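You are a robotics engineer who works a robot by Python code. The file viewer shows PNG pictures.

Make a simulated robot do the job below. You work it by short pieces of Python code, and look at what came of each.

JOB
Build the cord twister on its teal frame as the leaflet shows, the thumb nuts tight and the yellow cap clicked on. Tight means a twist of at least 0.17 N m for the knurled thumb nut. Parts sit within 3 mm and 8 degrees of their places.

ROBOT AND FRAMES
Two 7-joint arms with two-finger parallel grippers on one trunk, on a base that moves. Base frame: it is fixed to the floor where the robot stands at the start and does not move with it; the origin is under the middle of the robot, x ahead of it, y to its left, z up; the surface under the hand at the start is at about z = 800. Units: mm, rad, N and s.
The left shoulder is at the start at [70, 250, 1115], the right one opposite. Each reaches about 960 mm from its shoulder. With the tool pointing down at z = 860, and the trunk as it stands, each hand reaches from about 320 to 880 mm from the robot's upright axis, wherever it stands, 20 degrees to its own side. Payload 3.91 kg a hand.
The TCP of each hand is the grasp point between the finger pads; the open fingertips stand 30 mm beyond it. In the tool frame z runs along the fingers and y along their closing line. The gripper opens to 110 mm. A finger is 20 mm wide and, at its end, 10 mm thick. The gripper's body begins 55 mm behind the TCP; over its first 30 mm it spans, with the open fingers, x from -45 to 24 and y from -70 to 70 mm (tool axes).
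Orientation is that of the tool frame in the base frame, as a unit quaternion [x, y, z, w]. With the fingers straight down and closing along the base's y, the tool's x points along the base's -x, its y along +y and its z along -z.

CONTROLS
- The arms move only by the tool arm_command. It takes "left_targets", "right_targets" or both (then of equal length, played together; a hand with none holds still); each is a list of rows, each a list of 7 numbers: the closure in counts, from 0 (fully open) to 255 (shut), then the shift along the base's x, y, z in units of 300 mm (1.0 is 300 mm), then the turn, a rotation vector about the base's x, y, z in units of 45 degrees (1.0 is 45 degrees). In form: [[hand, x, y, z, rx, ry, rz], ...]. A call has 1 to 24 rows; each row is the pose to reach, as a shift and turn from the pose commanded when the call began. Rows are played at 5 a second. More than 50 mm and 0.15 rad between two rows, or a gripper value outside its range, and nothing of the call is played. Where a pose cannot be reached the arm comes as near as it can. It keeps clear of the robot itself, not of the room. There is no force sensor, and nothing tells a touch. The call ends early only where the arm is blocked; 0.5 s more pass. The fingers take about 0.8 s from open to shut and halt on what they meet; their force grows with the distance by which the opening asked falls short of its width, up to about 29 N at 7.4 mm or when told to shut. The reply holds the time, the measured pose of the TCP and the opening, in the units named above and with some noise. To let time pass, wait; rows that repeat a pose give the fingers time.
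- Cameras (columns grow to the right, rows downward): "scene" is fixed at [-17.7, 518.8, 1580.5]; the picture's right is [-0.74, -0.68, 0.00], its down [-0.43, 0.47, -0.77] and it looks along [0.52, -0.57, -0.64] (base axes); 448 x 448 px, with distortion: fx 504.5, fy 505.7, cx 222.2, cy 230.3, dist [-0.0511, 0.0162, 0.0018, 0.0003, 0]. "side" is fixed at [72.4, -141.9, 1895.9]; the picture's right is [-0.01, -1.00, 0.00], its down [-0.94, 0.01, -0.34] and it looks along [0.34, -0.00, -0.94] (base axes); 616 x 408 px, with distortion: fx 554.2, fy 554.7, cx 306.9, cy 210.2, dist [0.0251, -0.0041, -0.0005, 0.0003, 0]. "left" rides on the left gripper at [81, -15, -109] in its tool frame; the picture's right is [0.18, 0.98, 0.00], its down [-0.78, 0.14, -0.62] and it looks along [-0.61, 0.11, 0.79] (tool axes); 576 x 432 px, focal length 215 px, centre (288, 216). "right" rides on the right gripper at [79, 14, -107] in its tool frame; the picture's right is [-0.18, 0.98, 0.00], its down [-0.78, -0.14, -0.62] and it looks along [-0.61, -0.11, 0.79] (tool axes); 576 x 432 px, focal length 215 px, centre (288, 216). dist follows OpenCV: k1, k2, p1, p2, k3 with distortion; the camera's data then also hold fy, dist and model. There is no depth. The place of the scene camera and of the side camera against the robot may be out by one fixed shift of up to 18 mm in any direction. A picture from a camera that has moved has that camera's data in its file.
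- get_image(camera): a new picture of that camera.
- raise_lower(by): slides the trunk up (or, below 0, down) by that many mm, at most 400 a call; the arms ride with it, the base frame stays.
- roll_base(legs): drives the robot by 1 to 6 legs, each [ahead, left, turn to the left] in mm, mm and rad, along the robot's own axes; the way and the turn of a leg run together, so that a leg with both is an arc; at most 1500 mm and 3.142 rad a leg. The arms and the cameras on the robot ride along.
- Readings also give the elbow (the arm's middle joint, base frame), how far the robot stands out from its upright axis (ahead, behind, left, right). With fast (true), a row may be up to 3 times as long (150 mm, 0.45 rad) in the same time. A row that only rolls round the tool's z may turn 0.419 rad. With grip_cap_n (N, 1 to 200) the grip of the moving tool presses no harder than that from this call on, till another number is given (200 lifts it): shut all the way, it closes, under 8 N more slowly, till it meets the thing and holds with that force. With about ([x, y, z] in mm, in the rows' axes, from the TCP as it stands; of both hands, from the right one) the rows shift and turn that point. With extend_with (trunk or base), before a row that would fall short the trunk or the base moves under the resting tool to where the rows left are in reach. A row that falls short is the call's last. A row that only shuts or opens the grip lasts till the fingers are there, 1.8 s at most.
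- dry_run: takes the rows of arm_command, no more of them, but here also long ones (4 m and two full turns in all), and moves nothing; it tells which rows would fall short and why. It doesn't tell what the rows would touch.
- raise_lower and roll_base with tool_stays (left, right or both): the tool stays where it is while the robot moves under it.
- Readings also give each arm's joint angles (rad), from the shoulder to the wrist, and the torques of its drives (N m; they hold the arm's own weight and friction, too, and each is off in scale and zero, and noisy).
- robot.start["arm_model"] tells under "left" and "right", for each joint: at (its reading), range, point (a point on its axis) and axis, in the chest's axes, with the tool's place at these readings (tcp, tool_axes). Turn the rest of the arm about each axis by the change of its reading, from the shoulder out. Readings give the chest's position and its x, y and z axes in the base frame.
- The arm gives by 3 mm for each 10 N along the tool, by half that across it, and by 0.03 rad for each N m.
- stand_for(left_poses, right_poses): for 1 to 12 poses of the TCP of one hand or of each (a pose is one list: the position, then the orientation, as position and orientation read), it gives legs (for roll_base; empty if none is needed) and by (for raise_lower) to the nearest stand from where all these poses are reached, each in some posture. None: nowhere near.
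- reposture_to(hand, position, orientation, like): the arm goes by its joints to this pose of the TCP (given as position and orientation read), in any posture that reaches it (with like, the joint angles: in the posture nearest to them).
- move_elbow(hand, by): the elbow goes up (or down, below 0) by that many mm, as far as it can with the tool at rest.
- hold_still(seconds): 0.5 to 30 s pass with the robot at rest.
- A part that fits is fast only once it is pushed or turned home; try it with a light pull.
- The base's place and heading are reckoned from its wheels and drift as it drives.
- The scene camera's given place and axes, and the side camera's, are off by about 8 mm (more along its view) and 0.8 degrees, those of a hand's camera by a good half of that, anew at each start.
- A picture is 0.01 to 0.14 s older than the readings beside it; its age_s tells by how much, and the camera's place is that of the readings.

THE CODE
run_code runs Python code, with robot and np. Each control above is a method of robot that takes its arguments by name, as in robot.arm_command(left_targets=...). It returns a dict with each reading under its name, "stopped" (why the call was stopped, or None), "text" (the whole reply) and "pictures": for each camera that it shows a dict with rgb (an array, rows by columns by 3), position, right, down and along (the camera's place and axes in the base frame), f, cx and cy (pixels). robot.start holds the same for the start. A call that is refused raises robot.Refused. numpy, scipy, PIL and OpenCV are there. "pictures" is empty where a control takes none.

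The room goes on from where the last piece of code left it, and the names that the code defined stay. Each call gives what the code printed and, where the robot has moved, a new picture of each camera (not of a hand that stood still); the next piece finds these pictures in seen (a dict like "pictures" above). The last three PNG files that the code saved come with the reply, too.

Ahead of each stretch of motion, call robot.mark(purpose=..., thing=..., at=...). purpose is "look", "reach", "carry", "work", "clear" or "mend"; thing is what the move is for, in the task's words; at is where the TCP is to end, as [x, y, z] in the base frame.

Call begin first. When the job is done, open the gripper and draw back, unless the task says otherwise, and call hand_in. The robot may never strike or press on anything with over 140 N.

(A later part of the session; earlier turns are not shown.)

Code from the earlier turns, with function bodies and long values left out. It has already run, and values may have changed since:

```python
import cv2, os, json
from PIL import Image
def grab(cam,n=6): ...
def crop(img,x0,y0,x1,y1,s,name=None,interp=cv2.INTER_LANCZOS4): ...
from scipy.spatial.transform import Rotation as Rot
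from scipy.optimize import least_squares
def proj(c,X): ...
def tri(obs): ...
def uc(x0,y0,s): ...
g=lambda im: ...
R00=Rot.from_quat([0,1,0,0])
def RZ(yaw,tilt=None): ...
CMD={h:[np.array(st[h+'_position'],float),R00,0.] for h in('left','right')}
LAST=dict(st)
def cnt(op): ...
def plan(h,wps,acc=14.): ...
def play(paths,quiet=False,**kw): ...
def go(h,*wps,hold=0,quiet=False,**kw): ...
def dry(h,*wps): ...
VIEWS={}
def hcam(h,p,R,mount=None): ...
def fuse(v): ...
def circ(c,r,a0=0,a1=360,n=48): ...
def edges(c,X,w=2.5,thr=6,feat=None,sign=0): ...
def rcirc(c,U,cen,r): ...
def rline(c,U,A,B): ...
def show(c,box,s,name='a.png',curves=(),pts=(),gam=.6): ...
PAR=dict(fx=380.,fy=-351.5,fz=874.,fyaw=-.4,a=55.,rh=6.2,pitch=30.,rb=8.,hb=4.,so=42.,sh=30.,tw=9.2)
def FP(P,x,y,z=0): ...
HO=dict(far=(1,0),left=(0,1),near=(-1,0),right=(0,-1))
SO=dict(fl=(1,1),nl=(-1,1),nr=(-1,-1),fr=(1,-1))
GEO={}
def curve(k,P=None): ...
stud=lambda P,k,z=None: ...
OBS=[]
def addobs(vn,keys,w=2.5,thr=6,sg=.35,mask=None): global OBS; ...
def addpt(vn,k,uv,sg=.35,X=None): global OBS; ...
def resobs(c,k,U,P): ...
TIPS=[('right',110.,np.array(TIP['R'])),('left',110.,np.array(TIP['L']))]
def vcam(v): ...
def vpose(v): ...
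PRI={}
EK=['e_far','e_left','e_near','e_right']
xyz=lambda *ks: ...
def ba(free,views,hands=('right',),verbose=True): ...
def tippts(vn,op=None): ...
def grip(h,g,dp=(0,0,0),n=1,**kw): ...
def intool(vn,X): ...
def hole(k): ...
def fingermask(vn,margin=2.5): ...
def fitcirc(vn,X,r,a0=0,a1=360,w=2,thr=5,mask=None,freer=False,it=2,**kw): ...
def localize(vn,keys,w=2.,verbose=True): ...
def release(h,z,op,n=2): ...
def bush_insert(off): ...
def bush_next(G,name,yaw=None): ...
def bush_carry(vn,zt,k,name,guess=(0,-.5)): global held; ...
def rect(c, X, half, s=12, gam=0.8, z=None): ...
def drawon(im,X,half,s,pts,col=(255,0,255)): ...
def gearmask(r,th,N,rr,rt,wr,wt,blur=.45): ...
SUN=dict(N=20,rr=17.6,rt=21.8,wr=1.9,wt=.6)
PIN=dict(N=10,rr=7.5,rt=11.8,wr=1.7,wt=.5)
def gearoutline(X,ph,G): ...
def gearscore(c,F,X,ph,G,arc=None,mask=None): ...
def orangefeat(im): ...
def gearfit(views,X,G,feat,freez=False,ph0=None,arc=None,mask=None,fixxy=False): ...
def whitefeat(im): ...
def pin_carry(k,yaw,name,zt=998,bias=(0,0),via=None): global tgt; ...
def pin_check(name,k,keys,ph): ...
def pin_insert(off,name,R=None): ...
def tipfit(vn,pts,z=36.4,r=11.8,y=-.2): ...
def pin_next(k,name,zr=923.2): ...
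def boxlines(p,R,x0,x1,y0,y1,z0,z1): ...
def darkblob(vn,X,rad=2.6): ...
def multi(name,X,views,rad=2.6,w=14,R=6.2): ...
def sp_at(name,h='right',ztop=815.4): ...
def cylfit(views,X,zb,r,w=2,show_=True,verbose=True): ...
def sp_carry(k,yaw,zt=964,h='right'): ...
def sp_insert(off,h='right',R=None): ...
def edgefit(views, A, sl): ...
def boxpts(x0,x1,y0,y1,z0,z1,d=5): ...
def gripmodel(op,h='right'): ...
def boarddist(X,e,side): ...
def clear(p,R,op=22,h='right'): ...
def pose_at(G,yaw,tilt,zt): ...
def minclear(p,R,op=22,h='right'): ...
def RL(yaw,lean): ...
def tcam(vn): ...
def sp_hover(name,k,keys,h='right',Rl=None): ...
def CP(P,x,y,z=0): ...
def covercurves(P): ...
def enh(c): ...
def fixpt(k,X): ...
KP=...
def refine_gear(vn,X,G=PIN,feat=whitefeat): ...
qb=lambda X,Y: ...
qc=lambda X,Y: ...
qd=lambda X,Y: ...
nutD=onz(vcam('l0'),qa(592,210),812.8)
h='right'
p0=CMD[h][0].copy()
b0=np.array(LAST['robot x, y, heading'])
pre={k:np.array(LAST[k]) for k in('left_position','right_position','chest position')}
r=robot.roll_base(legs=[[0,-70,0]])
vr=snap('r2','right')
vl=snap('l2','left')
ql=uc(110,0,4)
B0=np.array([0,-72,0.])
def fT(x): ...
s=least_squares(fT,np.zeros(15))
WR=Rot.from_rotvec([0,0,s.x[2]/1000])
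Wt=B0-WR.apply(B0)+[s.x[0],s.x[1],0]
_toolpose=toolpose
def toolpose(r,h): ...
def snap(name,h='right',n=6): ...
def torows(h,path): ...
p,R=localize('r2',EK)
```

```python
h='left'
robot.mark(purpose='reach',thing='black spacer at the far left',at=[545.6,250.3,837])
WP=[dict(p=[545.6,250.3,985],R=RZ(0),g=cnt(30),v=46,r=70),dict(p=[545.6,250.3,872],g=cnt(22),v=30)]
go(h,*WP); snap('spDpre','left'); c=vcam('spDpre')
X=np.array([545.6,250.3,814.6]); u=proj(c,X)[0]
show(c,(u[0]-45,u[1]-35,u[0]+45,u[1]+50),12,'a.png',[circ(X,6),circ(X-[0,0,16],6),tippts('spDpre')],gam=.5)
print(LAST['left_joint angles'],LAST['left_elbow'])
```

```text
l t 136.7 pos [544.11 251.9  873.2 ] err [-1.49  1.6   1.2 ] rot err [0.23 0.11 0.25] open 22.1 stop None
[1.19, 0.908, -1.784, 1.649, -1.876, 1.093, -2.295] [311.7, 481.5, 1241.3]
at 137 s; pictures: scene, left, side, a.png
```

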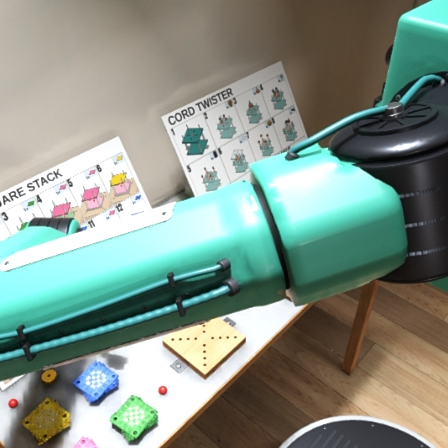

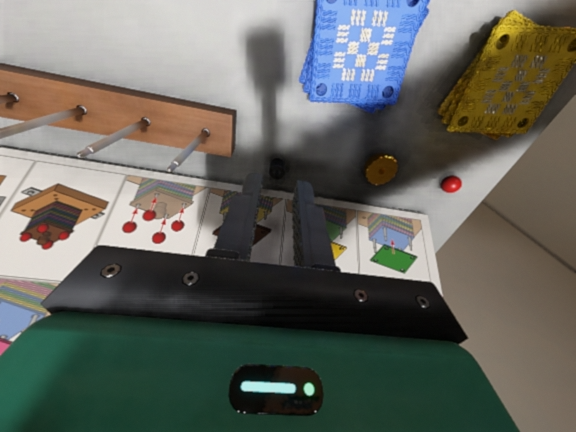

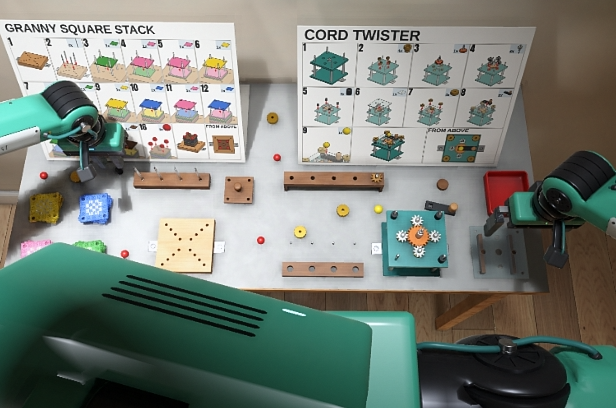

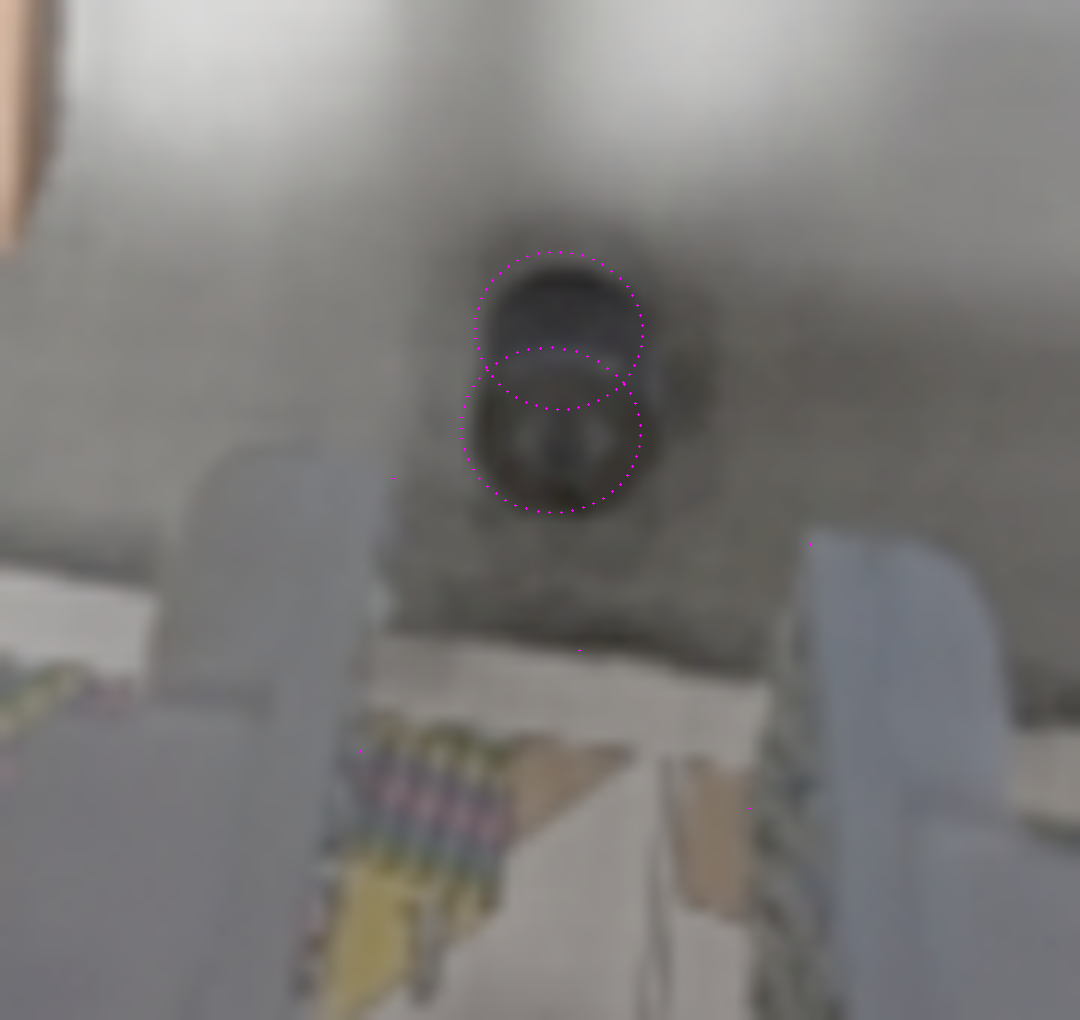

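```python
v=VIEWS['spDpre']; err=v['p']-CMD[h][0]; print(err)
CMD[h][0]=CMD[h][0]+err*.8
G=np.array([546.2,251.0,837.])
go(h,dict(p=G+[0,0,18],v=14,r=4),dict(p=G,v=10))
X,X2=sp_at('spDat','left',814.6)
print(LAST['left_joint torques'])
```

```text
[-0.41  2.52  1.09]
l t 137.9 pos [546.01 250.8  837.8 ] err [-0.19 -0.2   0.8 ] rot err [0.23 0.23 0.25] open 22.1 stop None
outer [ 1.08 -0.81 22.62] bore [ 0.8  -2.24 22.62] 3.295942201000885
[21.38, 3.79, 8.65, 1.55, 0.08, -0.2, 0.04]
at 138 s; pictures: scene, left, side, a.png
```

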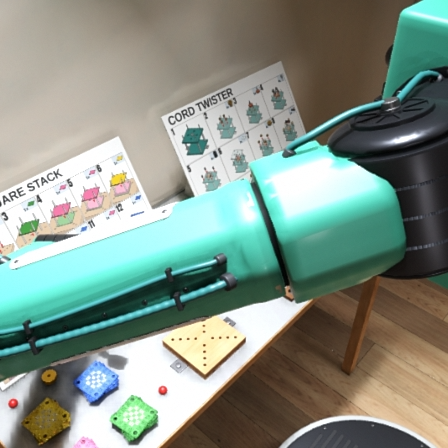

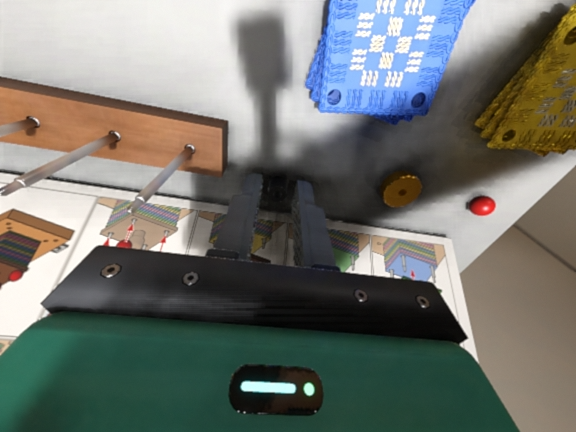

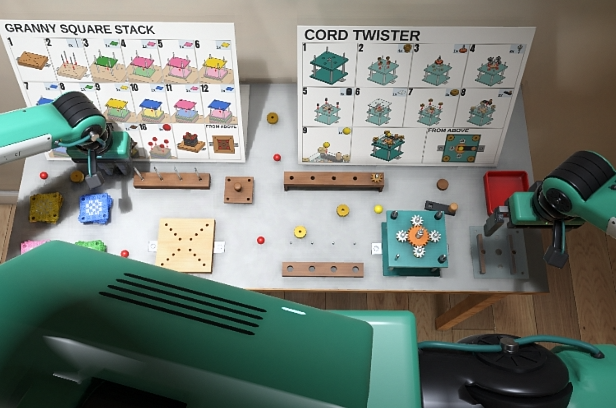

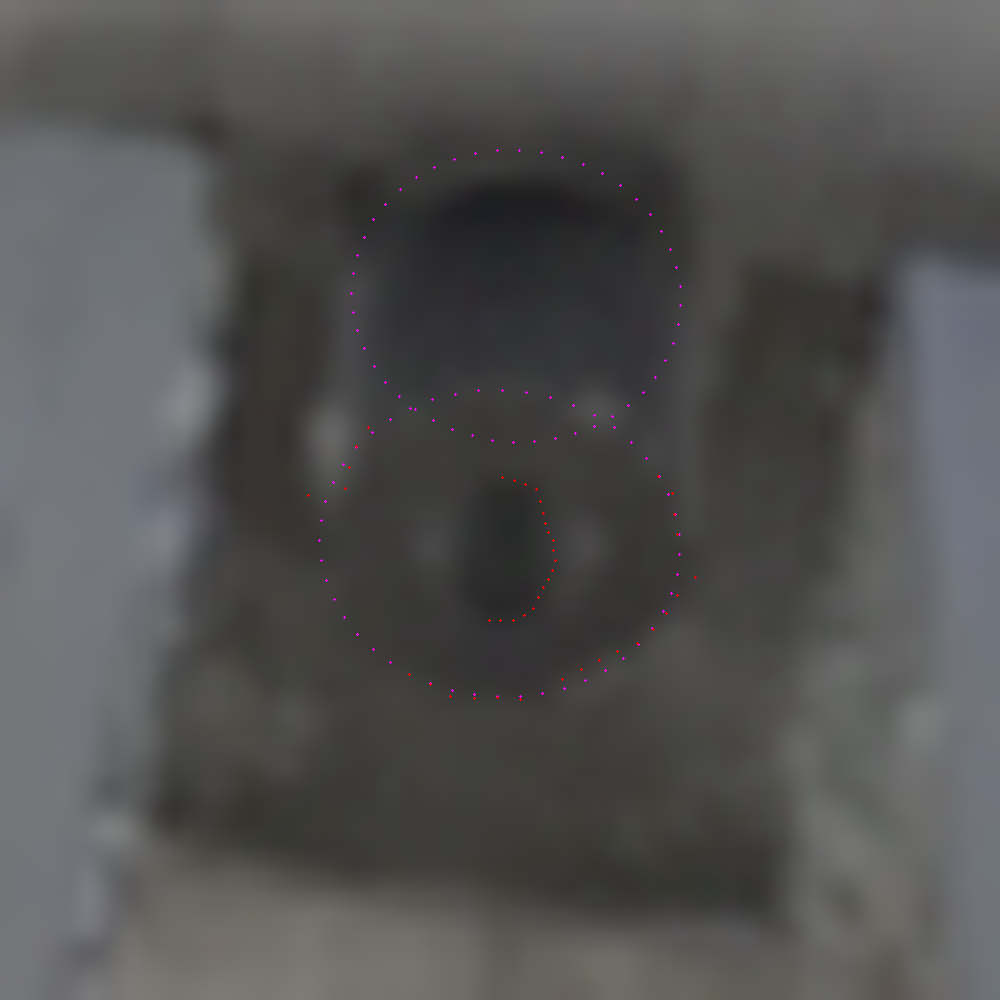

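```python
held=np.array([.85,0,22.6]); p0=CMD[h][0].copy(); R=RZ(0); tgt=stud(PAR,'nl')+[0,0,3.5+16]-R.apply(held)
WP=[dict(p=p0+[0,0,14],v=14,r=3),dict(p=[p0[0]-10,p0[1],960],r=30),dict(p=[tgt[0],tgt[1],968],v=46,r=14),dict(p=tgt,v=14)]
r=dry(h,*WP)
if 'every row is in reach' in r['text']:
    grip(h,255,dp=(0,-.5,0),n=3)
    robot.mark(purpose='carry',thing='black spacer',at=(tgt-[0,0,33]).round(1).tolist())
    go(h,*WP); print(LAST['left_joint angles'],LAST['left_elbow'])
    off=sp_hover('spDhov','nl',EK,'left')
```

```text
19 rows; every row is in reach
l t 138.9 pos [545.61 250.4  838.1 ] err [-0.59 -0.1   1.1 ] rot err [0.23 0.23 0.25] open 11.7 stop None
l t 143.1 pos [ 337.08 -310.26  949.9 ] err [-1.41 -0.83  1.41] rot err [ 0.11  0.   -0.21] open 11.7 stop None
[1.141, -0.274, -1.768, 1.504, -1.981, 1.475, -1.306] [412.6, 50.4, 1186.2]
spDhov pose [ 336.9  -309.33  950.83] d [-0.21  0.88  1.48] vs cmd [-1.59  0.11  2.35] sd [0.16 0.13 0.23] [('e_far', 15), ('e_left', 23), ('e_near', 49), ('e_right', 44)]
held [ 0.85  0.   22.6 ] bore [ 0.64  0.11 22.6 ] 2.49 outer [ 0.8  -0.33 22.6 ]
off [ 1.58 -0.13 -5.85] by bore [ 1.38 -0.24 -5.85]
at 143 s; pictures: scene, left, side, a.png
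```

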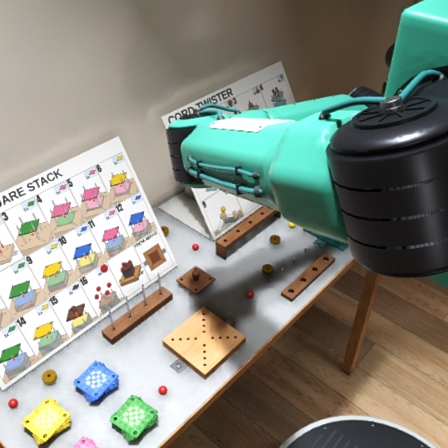

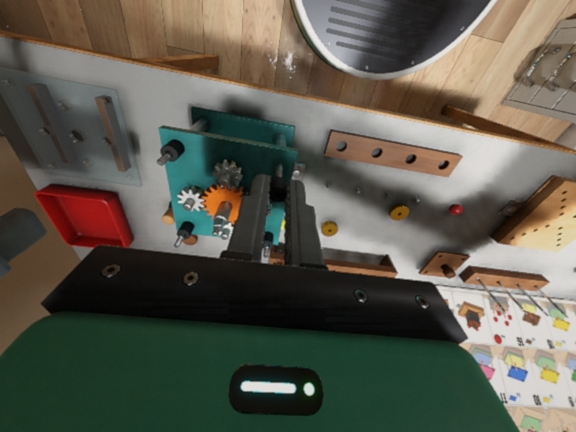

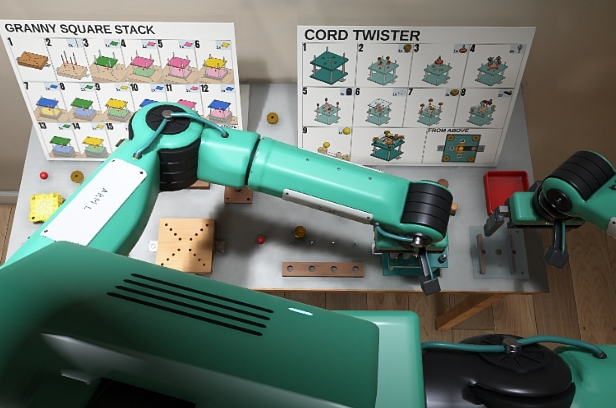

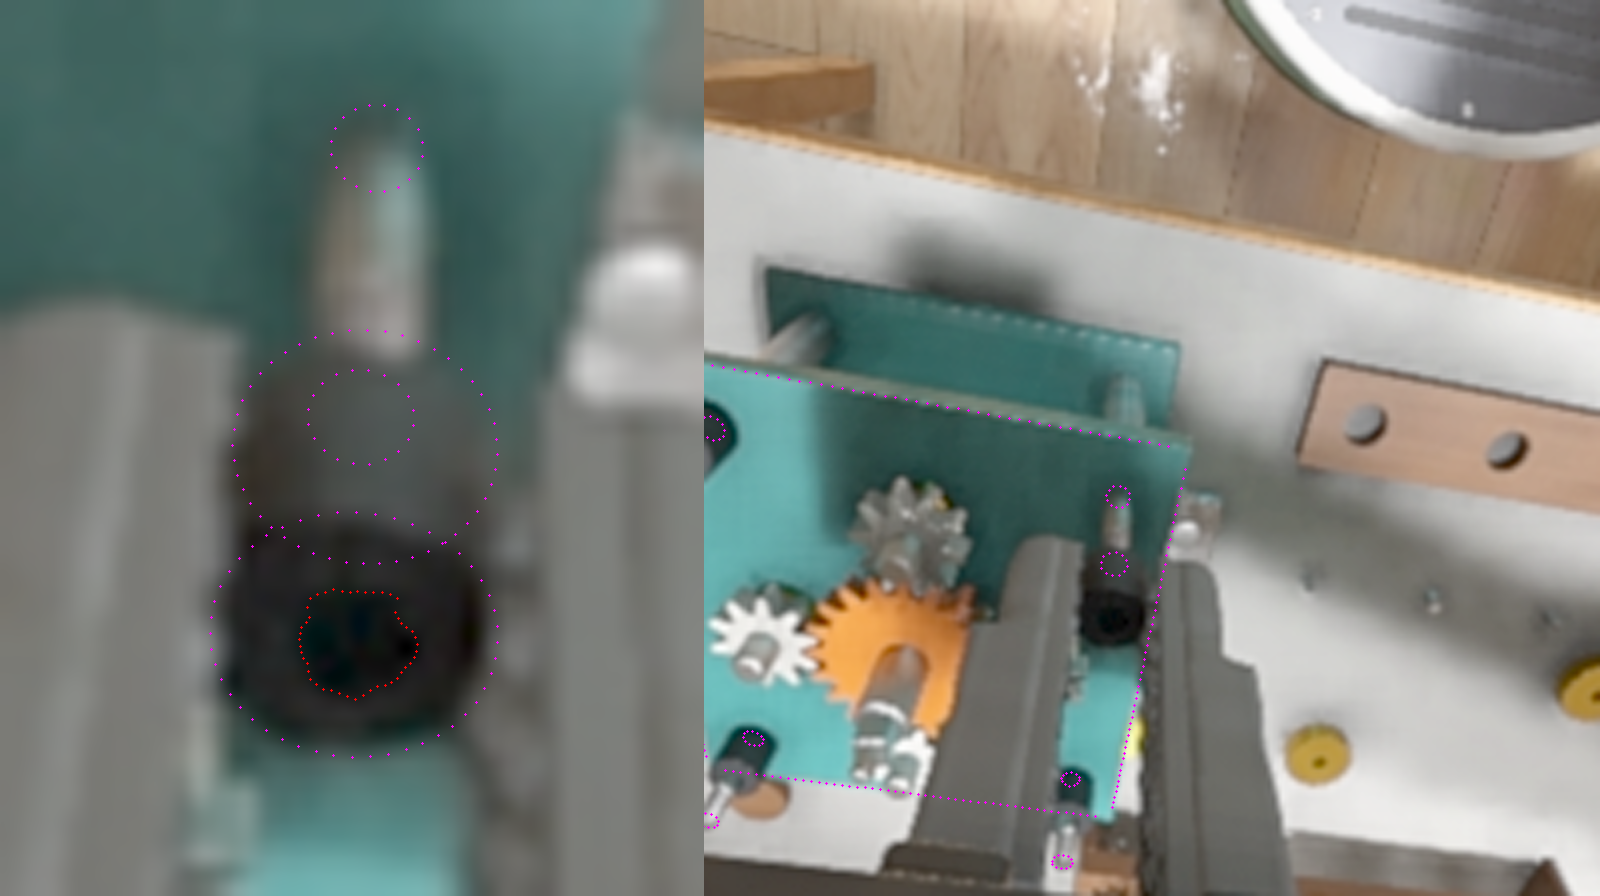

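```python
fixpt('knutB',[411.6,-130.2,812.7]); fixpt('ksunf',FP(PAR,.1,-.1,13.8))
for k in('knutA','knutB'): addpt('spDhov',k,darkblob('spDhov',GEO[k][1](PAR),2.2),.35)
c=vcam('spDhov'); X,ph,s_=gearfit(['spDhov'],FP(PAR,0,0,13.8),SUN,orangefeat,ph0=.5,mask=fingermask('spDhov',1)); print(X-FP(PAR,0,0,0),ph,s_); addpt('spDhov','ksunf',proj(c,X)[0],.4)
# free points near the far left
def ballc(vn,X,feat,rad=8.5):
    c=vcam(vn); u=proj(c,X)[0]; R_=int(rad*215/((X-c['position'])@c['along'])*2.2)+3; x0,y0=int(u[0])-R_,int(u[1])-R_
    f=feat(c['rgb'][y0:y0+2*R_+1,x0:x0+2*R_+1].astype(np.float32)); f=cv2.resize(f,None,fx=6,fy=6,interpolation=cv2.INTER_CUBIC); m=(f>(np.percentile(f,97)+np.median(f))/2).astype(np.uint8)
    n,l,st_,ce=cv2.connectedComponentsWithStats(m); i=1+np.argmax(st_[1:,4]); hull=cv2.convexHull(np.argwhere(l==i)[:,::-1].astype(np.int32)); M=cv2.moments(hull)
    return np.array([x0+(M['m10']/M['m00']+.5)/6-.5,y0+(M['m01']/M['m00']+.5)/6-.5])
red=lambda im:(im[...,0]-im[...,1])/(im[...,0]+30)
for vn in('l0','l1','l2','spDpre','spDat'):
    addpt(vn,'redD',ballc(vn,np.array([533,405,806.]),red),.35,X=[533,405,806.])
for vn in('spDpre','spDat','l0'):
    addpt(vn,'nD',darkblob(vn,nutD,2.2),.4,X=nutD)
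for vn in('l0','l1','l2'):
    addpt(vn,'red2',ballc(vn,np.array([578.5,-80,806.]),red),.3,X=[578.5,-80,806.])
for vn in('r0','p4at','p3at','p2at','spCpre','spCat'):
    addpt(vn,'red2',ballc(vn,np.array([578.5,-80,806.]),red),.3)
OBS=[o for o in OBS if not(o[0]=='l2' and o[1] in('kspDm','knutD'))]
print(tri([(vcam(o[0]),o[2][0]) for o in OBS if o[1]=='red2' and VIEWS[o[0]]['h']=='right']))
Xr=tri([(vcam(o[0]),o[2][0]) for o in OBS if o[1]=='red2' and VIEWS[o[0]]['h']=='right'])[0]
PAR.update(red2_x=Xr[0],red2_y=Xr[1],red2_z=Xr[2]); PRI.update(redD_z=(Xr[2],.7),nD_z=(812.8,.6))
TIPS=[t for t in TIPS if t[0]=='right' or t[1]==110]
s=ba(xyz('redD','nD'),['l0','l1','l2','spDpre','spDat','spDhov'],hands=('left',))
for o in OBS:
    if o[0]=='spDhov': print(o[1],np.median(resobs(vcam(o[0]),o[1],o[2],PAR)) if len(o[2])>1 else resobs(vcam(o[0]),o[1],o[2],PAR))
```

```text
[-0.09 -0.51 13.8 ] 1.6619461793143087 0.6724851629193254
(array([578.28, -79.94, 806.19]), [array([-0. , -0.2]), array([1. , 0.3]), array([0.7, 0. ]), array([-0.7, -0.3]), array([-0.1, -0.6]), array([-0.8,  0. ])])
redD_x=533.85(0.47) redD_y=405.74(0.81) redD_z=806.29(0.63) nD_x=530.54(0.46) nD_y=334.64(0.56) nD_z=812.88(0.56)
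left [  77.76   -7.6  -100.11] [-0.34  0.16  0.06] sd [0.22 0.2  0.23 0.08 0.09 0.09]
l0 [ 0.39  0.1   0.14 -0.   -0.02 -0.03] med|e| 0.13
l1 [ 0.03  0.26 -0.04  0.02 -0.    0.  ] med|e| 0.1
l2 [-0.28  0.08  0.12  0.02  0.03 -0.01] med|e| 0.16
spDpre [-0.07 -0.22 -0.25 -0.01 -0.   -0.  ] med|e| 0.15
spDat [-0.24  0.21  0.13  0.    0.    0.01] med|e| 0.16
spDhov [ 0.1   0.77  0.9  -0.   -0.02  0.02] med|e| 0.29
e_far 0.1834851270553446
e_left 0.14291999400482158
e_near 0.1842997770414012
e_right 0.22482377913253426
knutA [-0.19  0.03]
knutB [-0.04  0.25]
ksunf [0.48 0.23]
at 143 s; pictures: none, as the robot has not moved
```

```python
zt=vpose('spDat')[0][2]-814.6+.1; c=tcam('spDhov')
X2,r2,U2=fitcirc(c,[.8,0,zt],2.6,w=1.5,freer=True); held=np.array([X2[0]+.1,X2[1]-.1,zt]); print(held)
p,R=vpose('spDhov'); off=stud(PAR,'nl')-(p+R.apply(held+[0,0,16])); print(off,p-CMD[h][0])
u=proj(vcam('spDhov'),[stud(PAR,'nl',z) for z in(0,10,20)]); print(u)
CMD[h][0][2]+=1.5
ok=sp_insert(off[:2]+[0,.1],'left'); snap('spDin','left'); p,R=localize('spDin',EK); print(ok,p+R.apply(held)-stud(PAR,'nl',0))
```

```text
[ 0.24  0.19 23.3 ]
[ 0.66 -0.22 -4.57] [-1.28  0.    1.77]
[[279.08 163.74]
 [278.78 168.86]
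 [278.44 174.45]]
l t 144.1 pos [ 336.58 -310.26  939.2 ] err [-2.57 -0.71 -1.79] rot err [ 0.11  0.34 -0.21] open 11.7 stop None
l t 145.0 pos [ 337.58 -310.06  915.5 ] err [-1.57 -0.51  1.31] rot err [ 0.11  0.23 -0.1 ] open 11.7 stop None
seat 915.6853373151057
spDin pose [ 337.01 -309.2   916.89] d [-0.78  0.29  1.1 ] vs cmd [-2.14  0.35  2.7 ] sd [0.14 0.12 0.2 ] [('e_left', 12), ('e_near', 50), ('e_right', 39)]
True [-0.94  0.46 17.2 ]
at 145 s; pictures: scene, left, side
```

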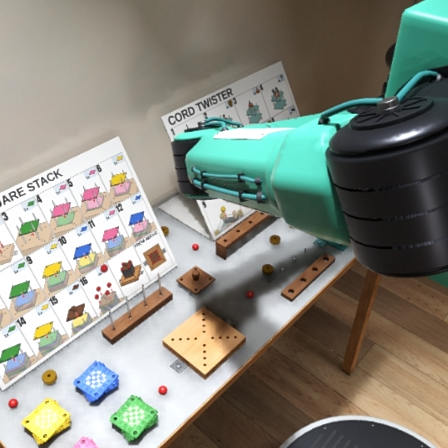

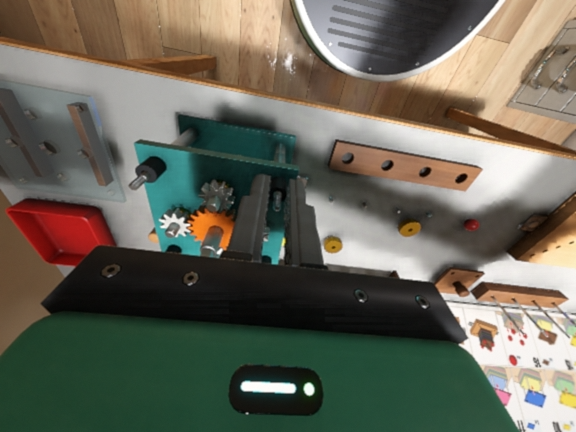

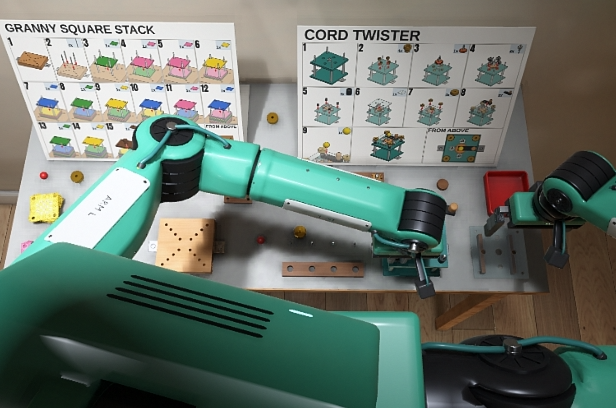

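```python
h='left'; p0=CMD[h][0].copy()
robot.mark(purpose='clear',thing='black spacer',at=[round(p0[0],1),round(p0[1],1),916])
play({h:release(h,916,22,1)},quiet=True)
pl=plan('left',[dict(p=[p0[0],p0[1],942],v=25,r=3),dict(p=[p0[0],p0[1],980],r=20),dict(p=[530.5,334.6,960],g=cnt(36),v=46,r=40),dict(p=[530.5,334.6,870],v=30)])
pr=plan('right',[dict(p=[370.3,-523.6,860],R=RZ(-.3),v=25)])
pr=[(p,R,cnt(102) if i<2 else 0.) for i,(p,R,_) in enumerate(pr)]
robot.mark(purpose='reach',thing='clear cover (right hand) and far left thumb nut (left hand)',at=[370.3,-523.6,840])
play({'left':pl,'right':pr})
snap('covpre','right'); snap('nutDpre','left')
show(enh(vcam('covpre')),(195,70,385,250),6,'a.png',covercurves(PAR)+[tippts('covpre')],gam=1)
print(LAST['right_joint angles'],LAST['right_elbow'])
```

```text
l t 151.2 pos [528.18 334.5  868.5 ] err [-2.32 -0.1  -1.5 ] rot err [0.23 0.   0.13] open 35.7 stop None
r t 151.2 pos [ 370.15 -522.05  860.2 ] err [-0.15  1.55  0.2 ] rot err [-0.11  0.23 -0.37] open 109.9 stop None
[0.489, 1.365, -1.225, 1.962, 1.052, -1.005, 0.723] [123.0, -710.2, 1256.6]
at 151 s; pictures: scene, right, left, side, a.png
```

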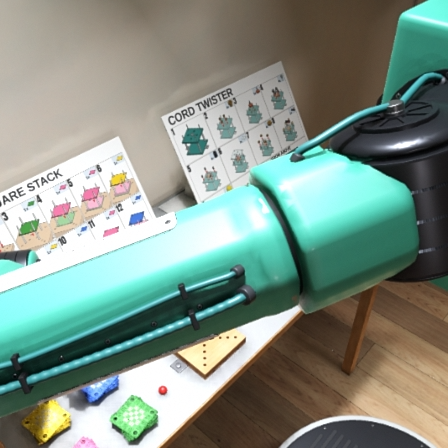

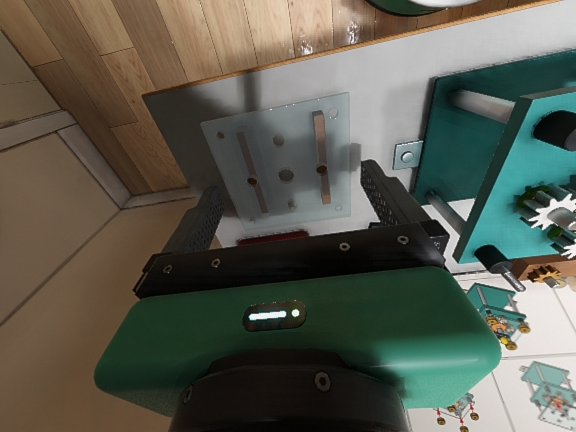

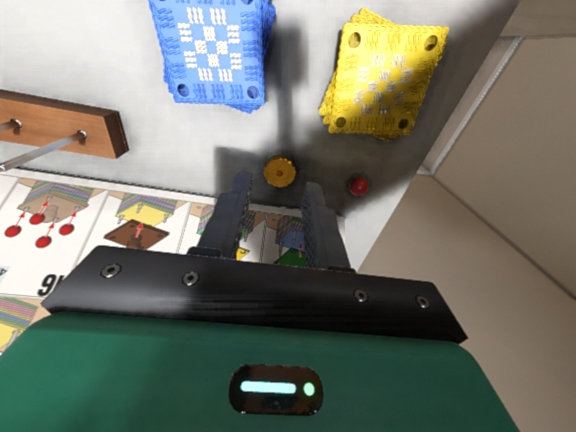

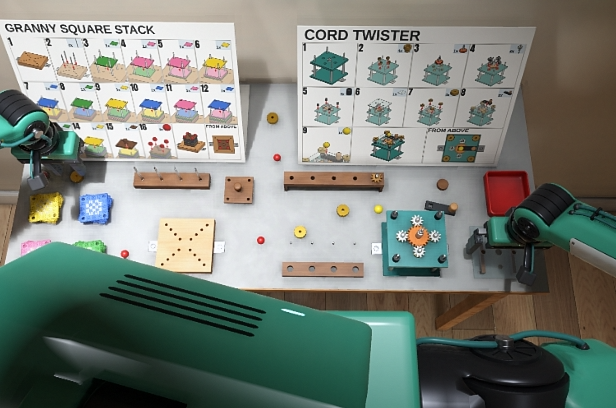

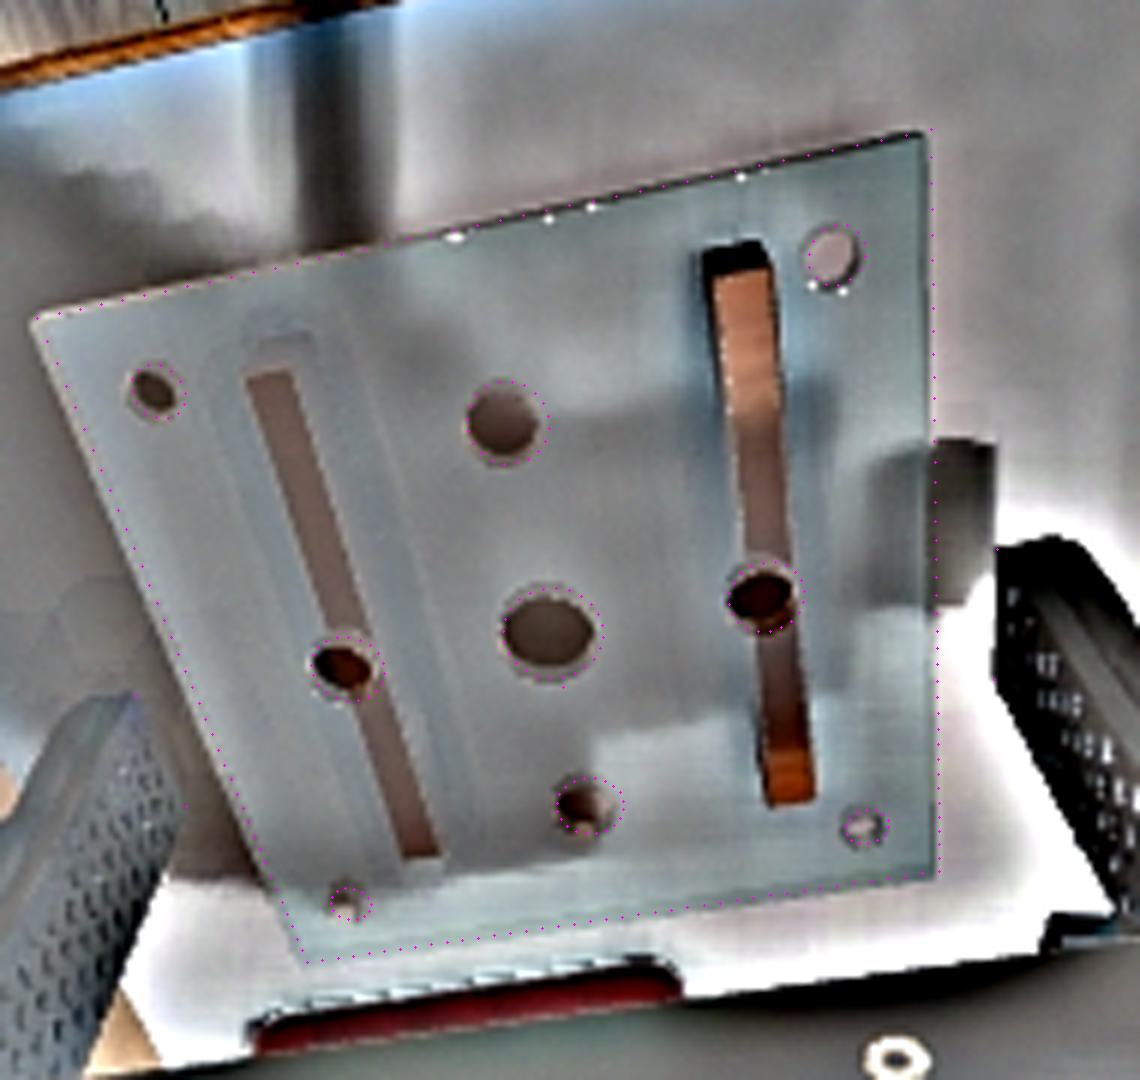

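```python
CH=[(0,0,7.)]+[(30*a,30*b,5.1) for a,b in HO.values()]+[(42*a,42*b,3.3) for a,b in SO.values()]
def holecent(c,X,r):
    # centre of a through hole from its rim, by symmetric edge fit
    for w in(1.6,1.):
        U=edges(c,circ(X,r*.92,n=32),w,thr=2.5)
        if len(U)<14: return None
        s=least_squares(lambda x:rcirc(c,U,np.array([x[0],x[1],X[2]]),x[2]),[X[0],X[1],r*.9],loss='cauchy',f_scale=.4); X=np.array([s.x[0],s.x[1],X[2]]); r=s.x[2]/.92
    return proj(c,X)[0],np.median(np.abs(s.fun)),s.x[2]
def coverfit(c,P,mask,freez=True,size=False,tilt=False,verbose=True):
    P=dict(P)
    for it in range(2):
        H=[]
        for a,b,r in CH:
            X=CP(P,a,b,-1.5*P.get('sg',1))
            if not mask(proj(c,circ(X,r,n=8))).all(): continue
            o=holecent(c,X,r)
            if o is not None: H.append((a,b,o[0],o[1],o[2]))
        E={k:(lambda U:U[mask(U)] if len(U) else U)(edges(c,curve('c_'+k,P),2. if it==0 else 1.2,thr=2.5)) for k in('left','right','far','near')}
        keys=['cx','cy','cyaw']+(['cz'] if freez else [])+(['ca','cb'] if size else [])
        def f(x):
            Q=dict(P); Q.update(zip(keys,x))
            r=[(proj(c,CP(Q,a,b,-1.5*P.get('sg',1)))[0]-u)/(.2+e) for a,b,u,e,_ in H]
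            for k,U in E.items():
                if len(U)>4:
                    A,B=GEO['c_'+k][1](Q)
                    if k=='near': A,B=A-[0,0,3*P.get('sg',1)],B-[0,0,3*P.get('sg',1)]
                    r.append(rline(c,U,A,B)/(.35*np.sqrt(len(U)/5)))
            return np.concatenate(r)
        s=least_squares(f,[P[k] for k in keys],loss='soft_l1'); P.update(zip(keys,s.x))
    if verbose: print({k:round(float(P[k]),2) for k in keys},len(H),{k:len(U) for k,U in E.items()},np.round([x[4] for x in H],1),'med',round(np.median(np.abs(s.fun)),2))
    return P,H,E
localize('covpre',['e_right','e_far'],w=2.5)
for vn in('r2','preroll','covpre'):
    Pc,H,E=coverfit(vcam(vn),PAR,fingermask(vn),size=True)
Pc,H,E=coverfit(vcam('covpre'),PAR,fingermask('covpre'))
print(intool('covpre',CP(Pc,0,0)),np.degrees((vpose('covpre')[1]*R00.inv()).as_rotvec()))
show(enh(vcam('covpre')),(195,70,385,250),6,'a.png',covercurves(Pc),list(E.values())+[[x[2] for x in H]],gam=1)
```

```text
covpre pose [ 369.95 -521.45  860.43] d [-0.74  0.71 -0.38] vs cmd [-0.35  2.15  0.43] sd [0.41 0.28 0.3 ] [('e_right', 42), ('e_far', 22)]
{'cx': 370.18, 'cy': -523.91, 'cyaw': -0.28, 'cz': 817.5, 'ca': 53.34, 'cb': 53.23} 9 {'left': 50, 'right': 50, 'far': 50, 'near': 47} [6.4 4.2 4.2 4.2 4.  1.9 2.7 2.7 2.3] med 0.11
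{'cx': 369.78, 'cy': -523.2, 'cyaw': -0.68, 'cz': 817.99, 'ca': 53.0, 'cb': 53.08} 9 {'left': 48, 'right': 47, 'far': 42, 'near': 50} [6.  3.8 3.9 4.3 4.  3.  2.8 2.3 2.6] med 0.16
{'cx': 369.3, 'cy': -523.67, 'cyaw': -0.45, 'cz': 817.78, 'ca': 52.88, 'cb': 52.89} 8 {'left': 44, 'right': 50, 'far': 43, 'near': 37} [5.8 4.7 4.7 4.2 3.6 3.1 2.6 2.4] med 0.13
{'cx': 369.44, 'cy': -523.71, 'cyaw': -0.43, 'cz': 817.37} 8 {'left': 43, 'right': 50, 'far': 43, 'near': 39} [5.8 4.7 4.7 4.2 3.6 1.6 2.6 2.4] med 0.11
[ 0.38 -2.19 43.06] [-0.09  0.16 -0.53]
at 151 s; pictures: a.png
```

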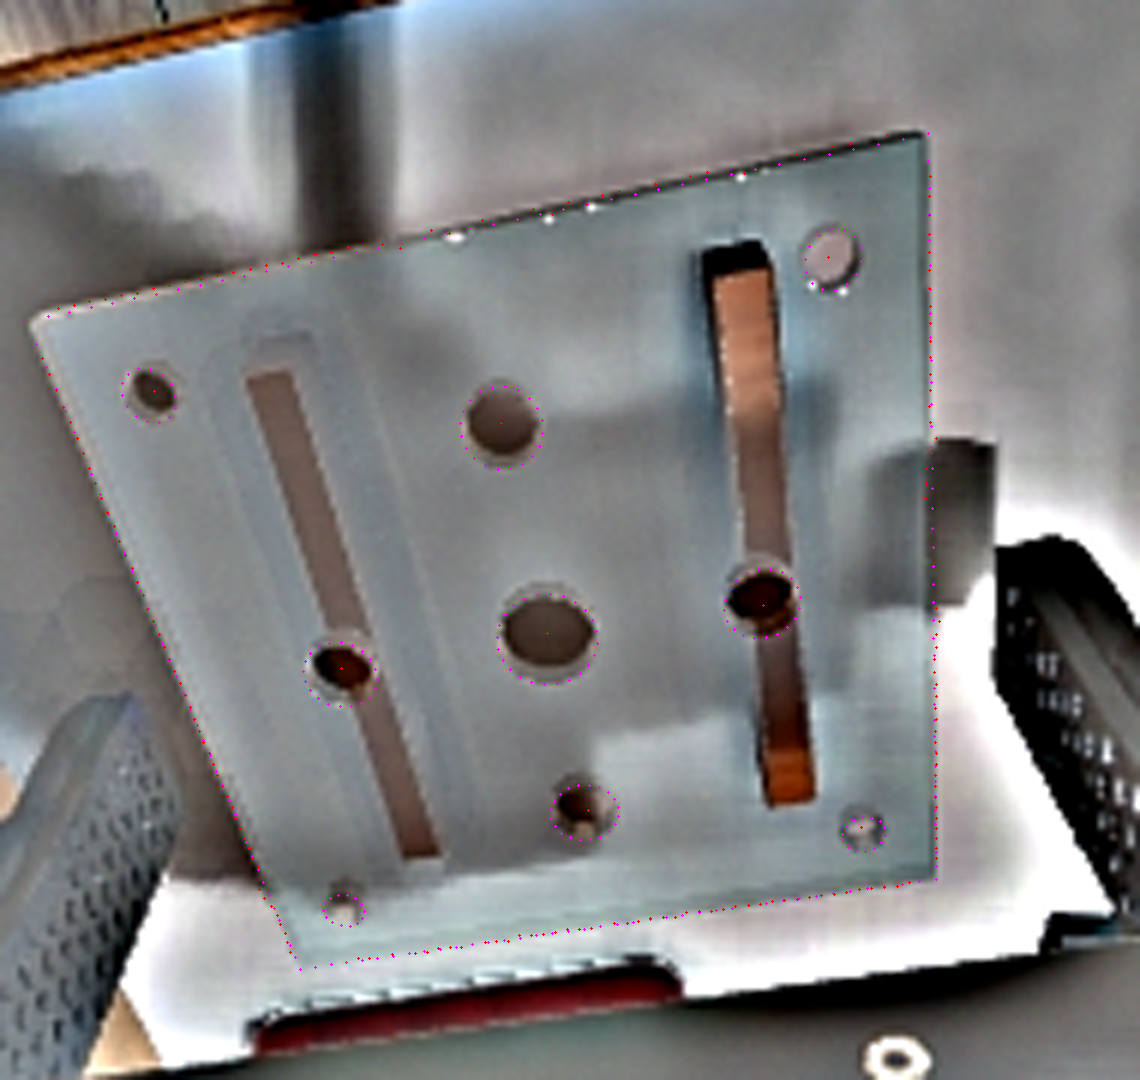

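```python
h='right'; PAR.update({k:Pc[k] for k in('cx','cy','cz','cyaw')})
G=CMD[h][0]+[-.4,-1.9,0]; G[2]=842.8
robot.mark(purpose='reach',thing='clear cover',at=G.round(1).tolist())
go(h,dict(p=G+[0,0,12],R=RZ(-.2),v=5,r=2),dict(p=G,v=6))
snap('covat'); localize('covat',['e_right'],w=2.5)
Pc,H,E=coverfit(vcam('covat'),PAR,fingermask('covat'))
print(intool('covat',CP(Pc,0,0)),np.degrees((vpose('covat')[1]*R00.inv()).as_rotvec()),LAST['right_joint torques'])
show(enh(vcam('covat')),(185,70,385,250),6,'a.png',covercurves(Pc)+[tippts('covat')],gam=1)
```

```text
r t 152.4 pos [ 370.05 -524.75  842.4 ] err [ 0.15  0.75 -0.4 ] rot err [-0.11  0.23 -0.47] open 109.9 stop None
covat pose [ 370.58 -524.48  843.12] d [0.   0.49 0.58] vs cmd [0.68 1.02 0.32] sd [0.55 0.42 0.36] [('e_right', 48)]
{'cx': 369.87, 'cy': -524.46, 'cyaw': -0.49, 'cz': 818.16} 8 {'left': 37, 'right': 35, 'far': 0, 'near': 48} [5.7 4.8 4.6 4.  3.5 3.4 2.6 2.4] med 0.17
[ 0.66  0.06 24.97] [-0.12  0.11 -0.57] [10.69, 15.83, 3.78, 2.75, 0.0, 0.02, 0.37]
at 152 s; pictures: scene, right, side, a.png
```

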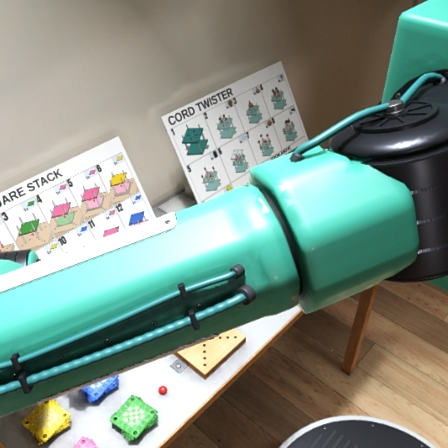

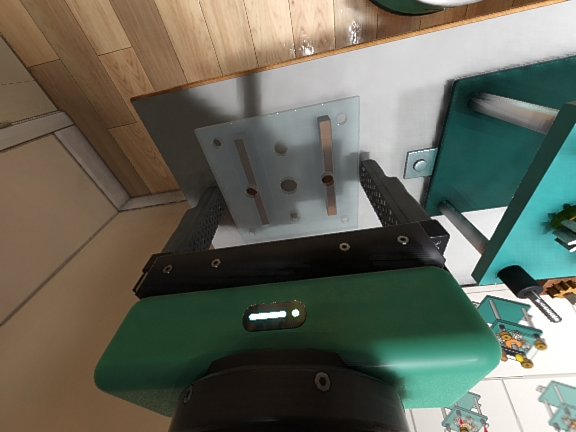

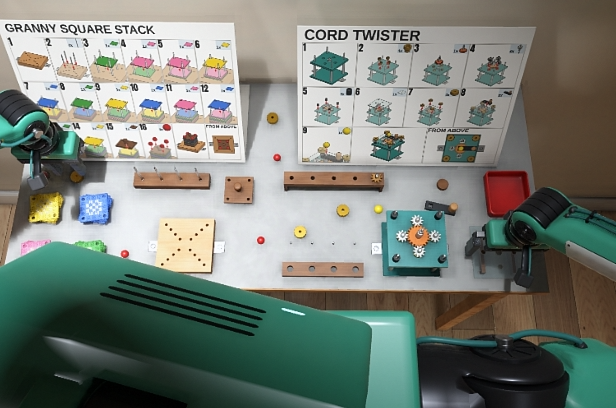

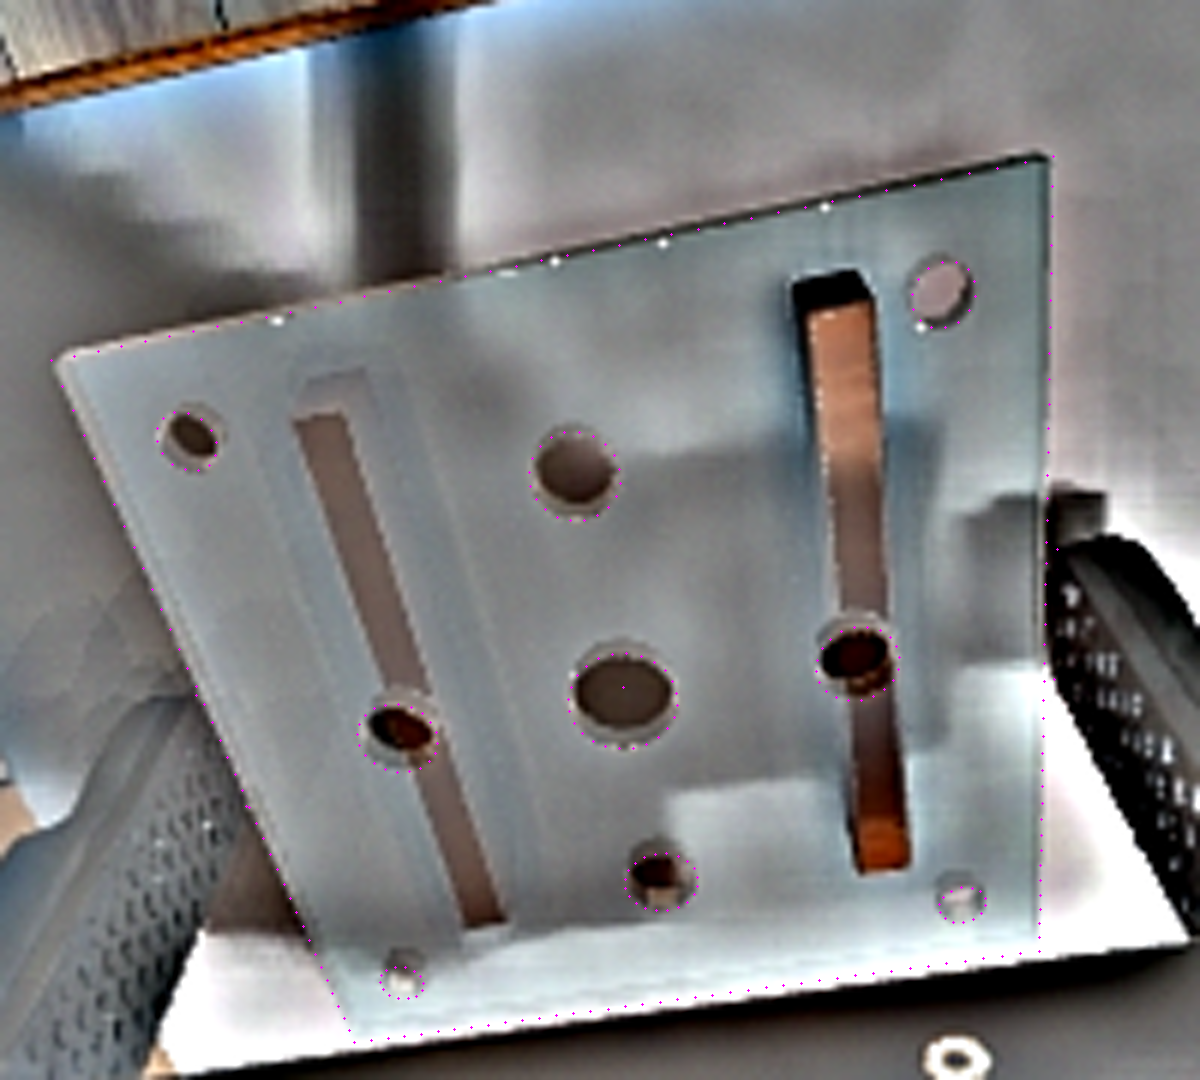

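```python
grip('right',255,n=1); snap('covheld0')
held=np.array([.66,-.2,25.0]); p0=CMD[h][0].copy(); R=RZ(-.1)
tgt=FP(PAR,0,0,0)-R.apply(held); tgt[2]=950.5; tgt[:2]+=[-.2,-.6]
robot.mark(purpose='carry',thing='clear cover',at=[round(tgt[0],1),round(tgt[1],1),920.5])
go(h,dict(p=p0+[0,0,15],v=14,r=3),dict(p=[p0[0],p0[1],972],r=35),dict(p=[tgt[0],tgt[1],969],R=R,r=7),dict(p=tgt,v=12))
snap('covhov'); p,Rr=localize('covhov',EK)
X=p+Rr.apply(held); Q=dict(PAR); Q.update(cx=X[0],cy=X[1],cz=X[2],cyaw=-.4)
Pc,H,E=coverfit(vcam('covhov'),Q,fingermask('covhov'))
print(intool('covhov',CP(Pc,0,0)),np.degrees((Rr*R00.inv()).as_rotvec()),FP(PAR,0,0,0)-X,FP(PAR,0,0,0)-CP(Pc,0,0))
show(vcam('covhov'),(185,70,385,250),6,'a.png',covercurves(Q)+[curve(k) for k in EK]+[circ(stud(PAR,k,30),2.5,n=12) for k in SO],gam=.6)
Image.fromarray(np.hstack([show(enh(tcam(vn)),(190,85,370,245),4,None,gam=1) for vn in('covheld0','covhov')])).save('b.png')
```

```text
r t 153.3 pos [ 370.25 -525.15  842.4 ] err [ 0.35  0.35 -0.4 ] rot err [-0.11  0.34 -0.47] open 105.0 stop None
r t 155.9 pos [ 377.39 -350.95  951.9 ] err [-2.42  1.16  1.4 ] rot err [ 0.11 -0.11  0.  ] open 105.0 stop None
covhov pose [ 378.82 -349.84  951.69] d [ 0.22  1.27 -0.19] vs cmd [-1.    2.28  1.19] sd [0.11 0.11 0.22] [('e_far', 41), ('e_left', 48), ('e_near', 33), ('e_right', 34)]
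{'cx': 379.49, 'cy': -350.01, 'cyaw': -0.01, 'cz': 922.56} 9 {'left': 36, 'right': 27, 'far': 39, 'near': 31} [6.7 4.8 4.8 4.6 4.7 3.1 3.  3.1 3.2] med 0.27
[-0.61 -0.22 29.13] [ 0.1  -0.13 -0.1 ] [  1.14  -1.72 -50.3 ] [ -0.13  -1.7  -46.18]
at 156 s; pictures: scene, right, side, a.png, b.png
```

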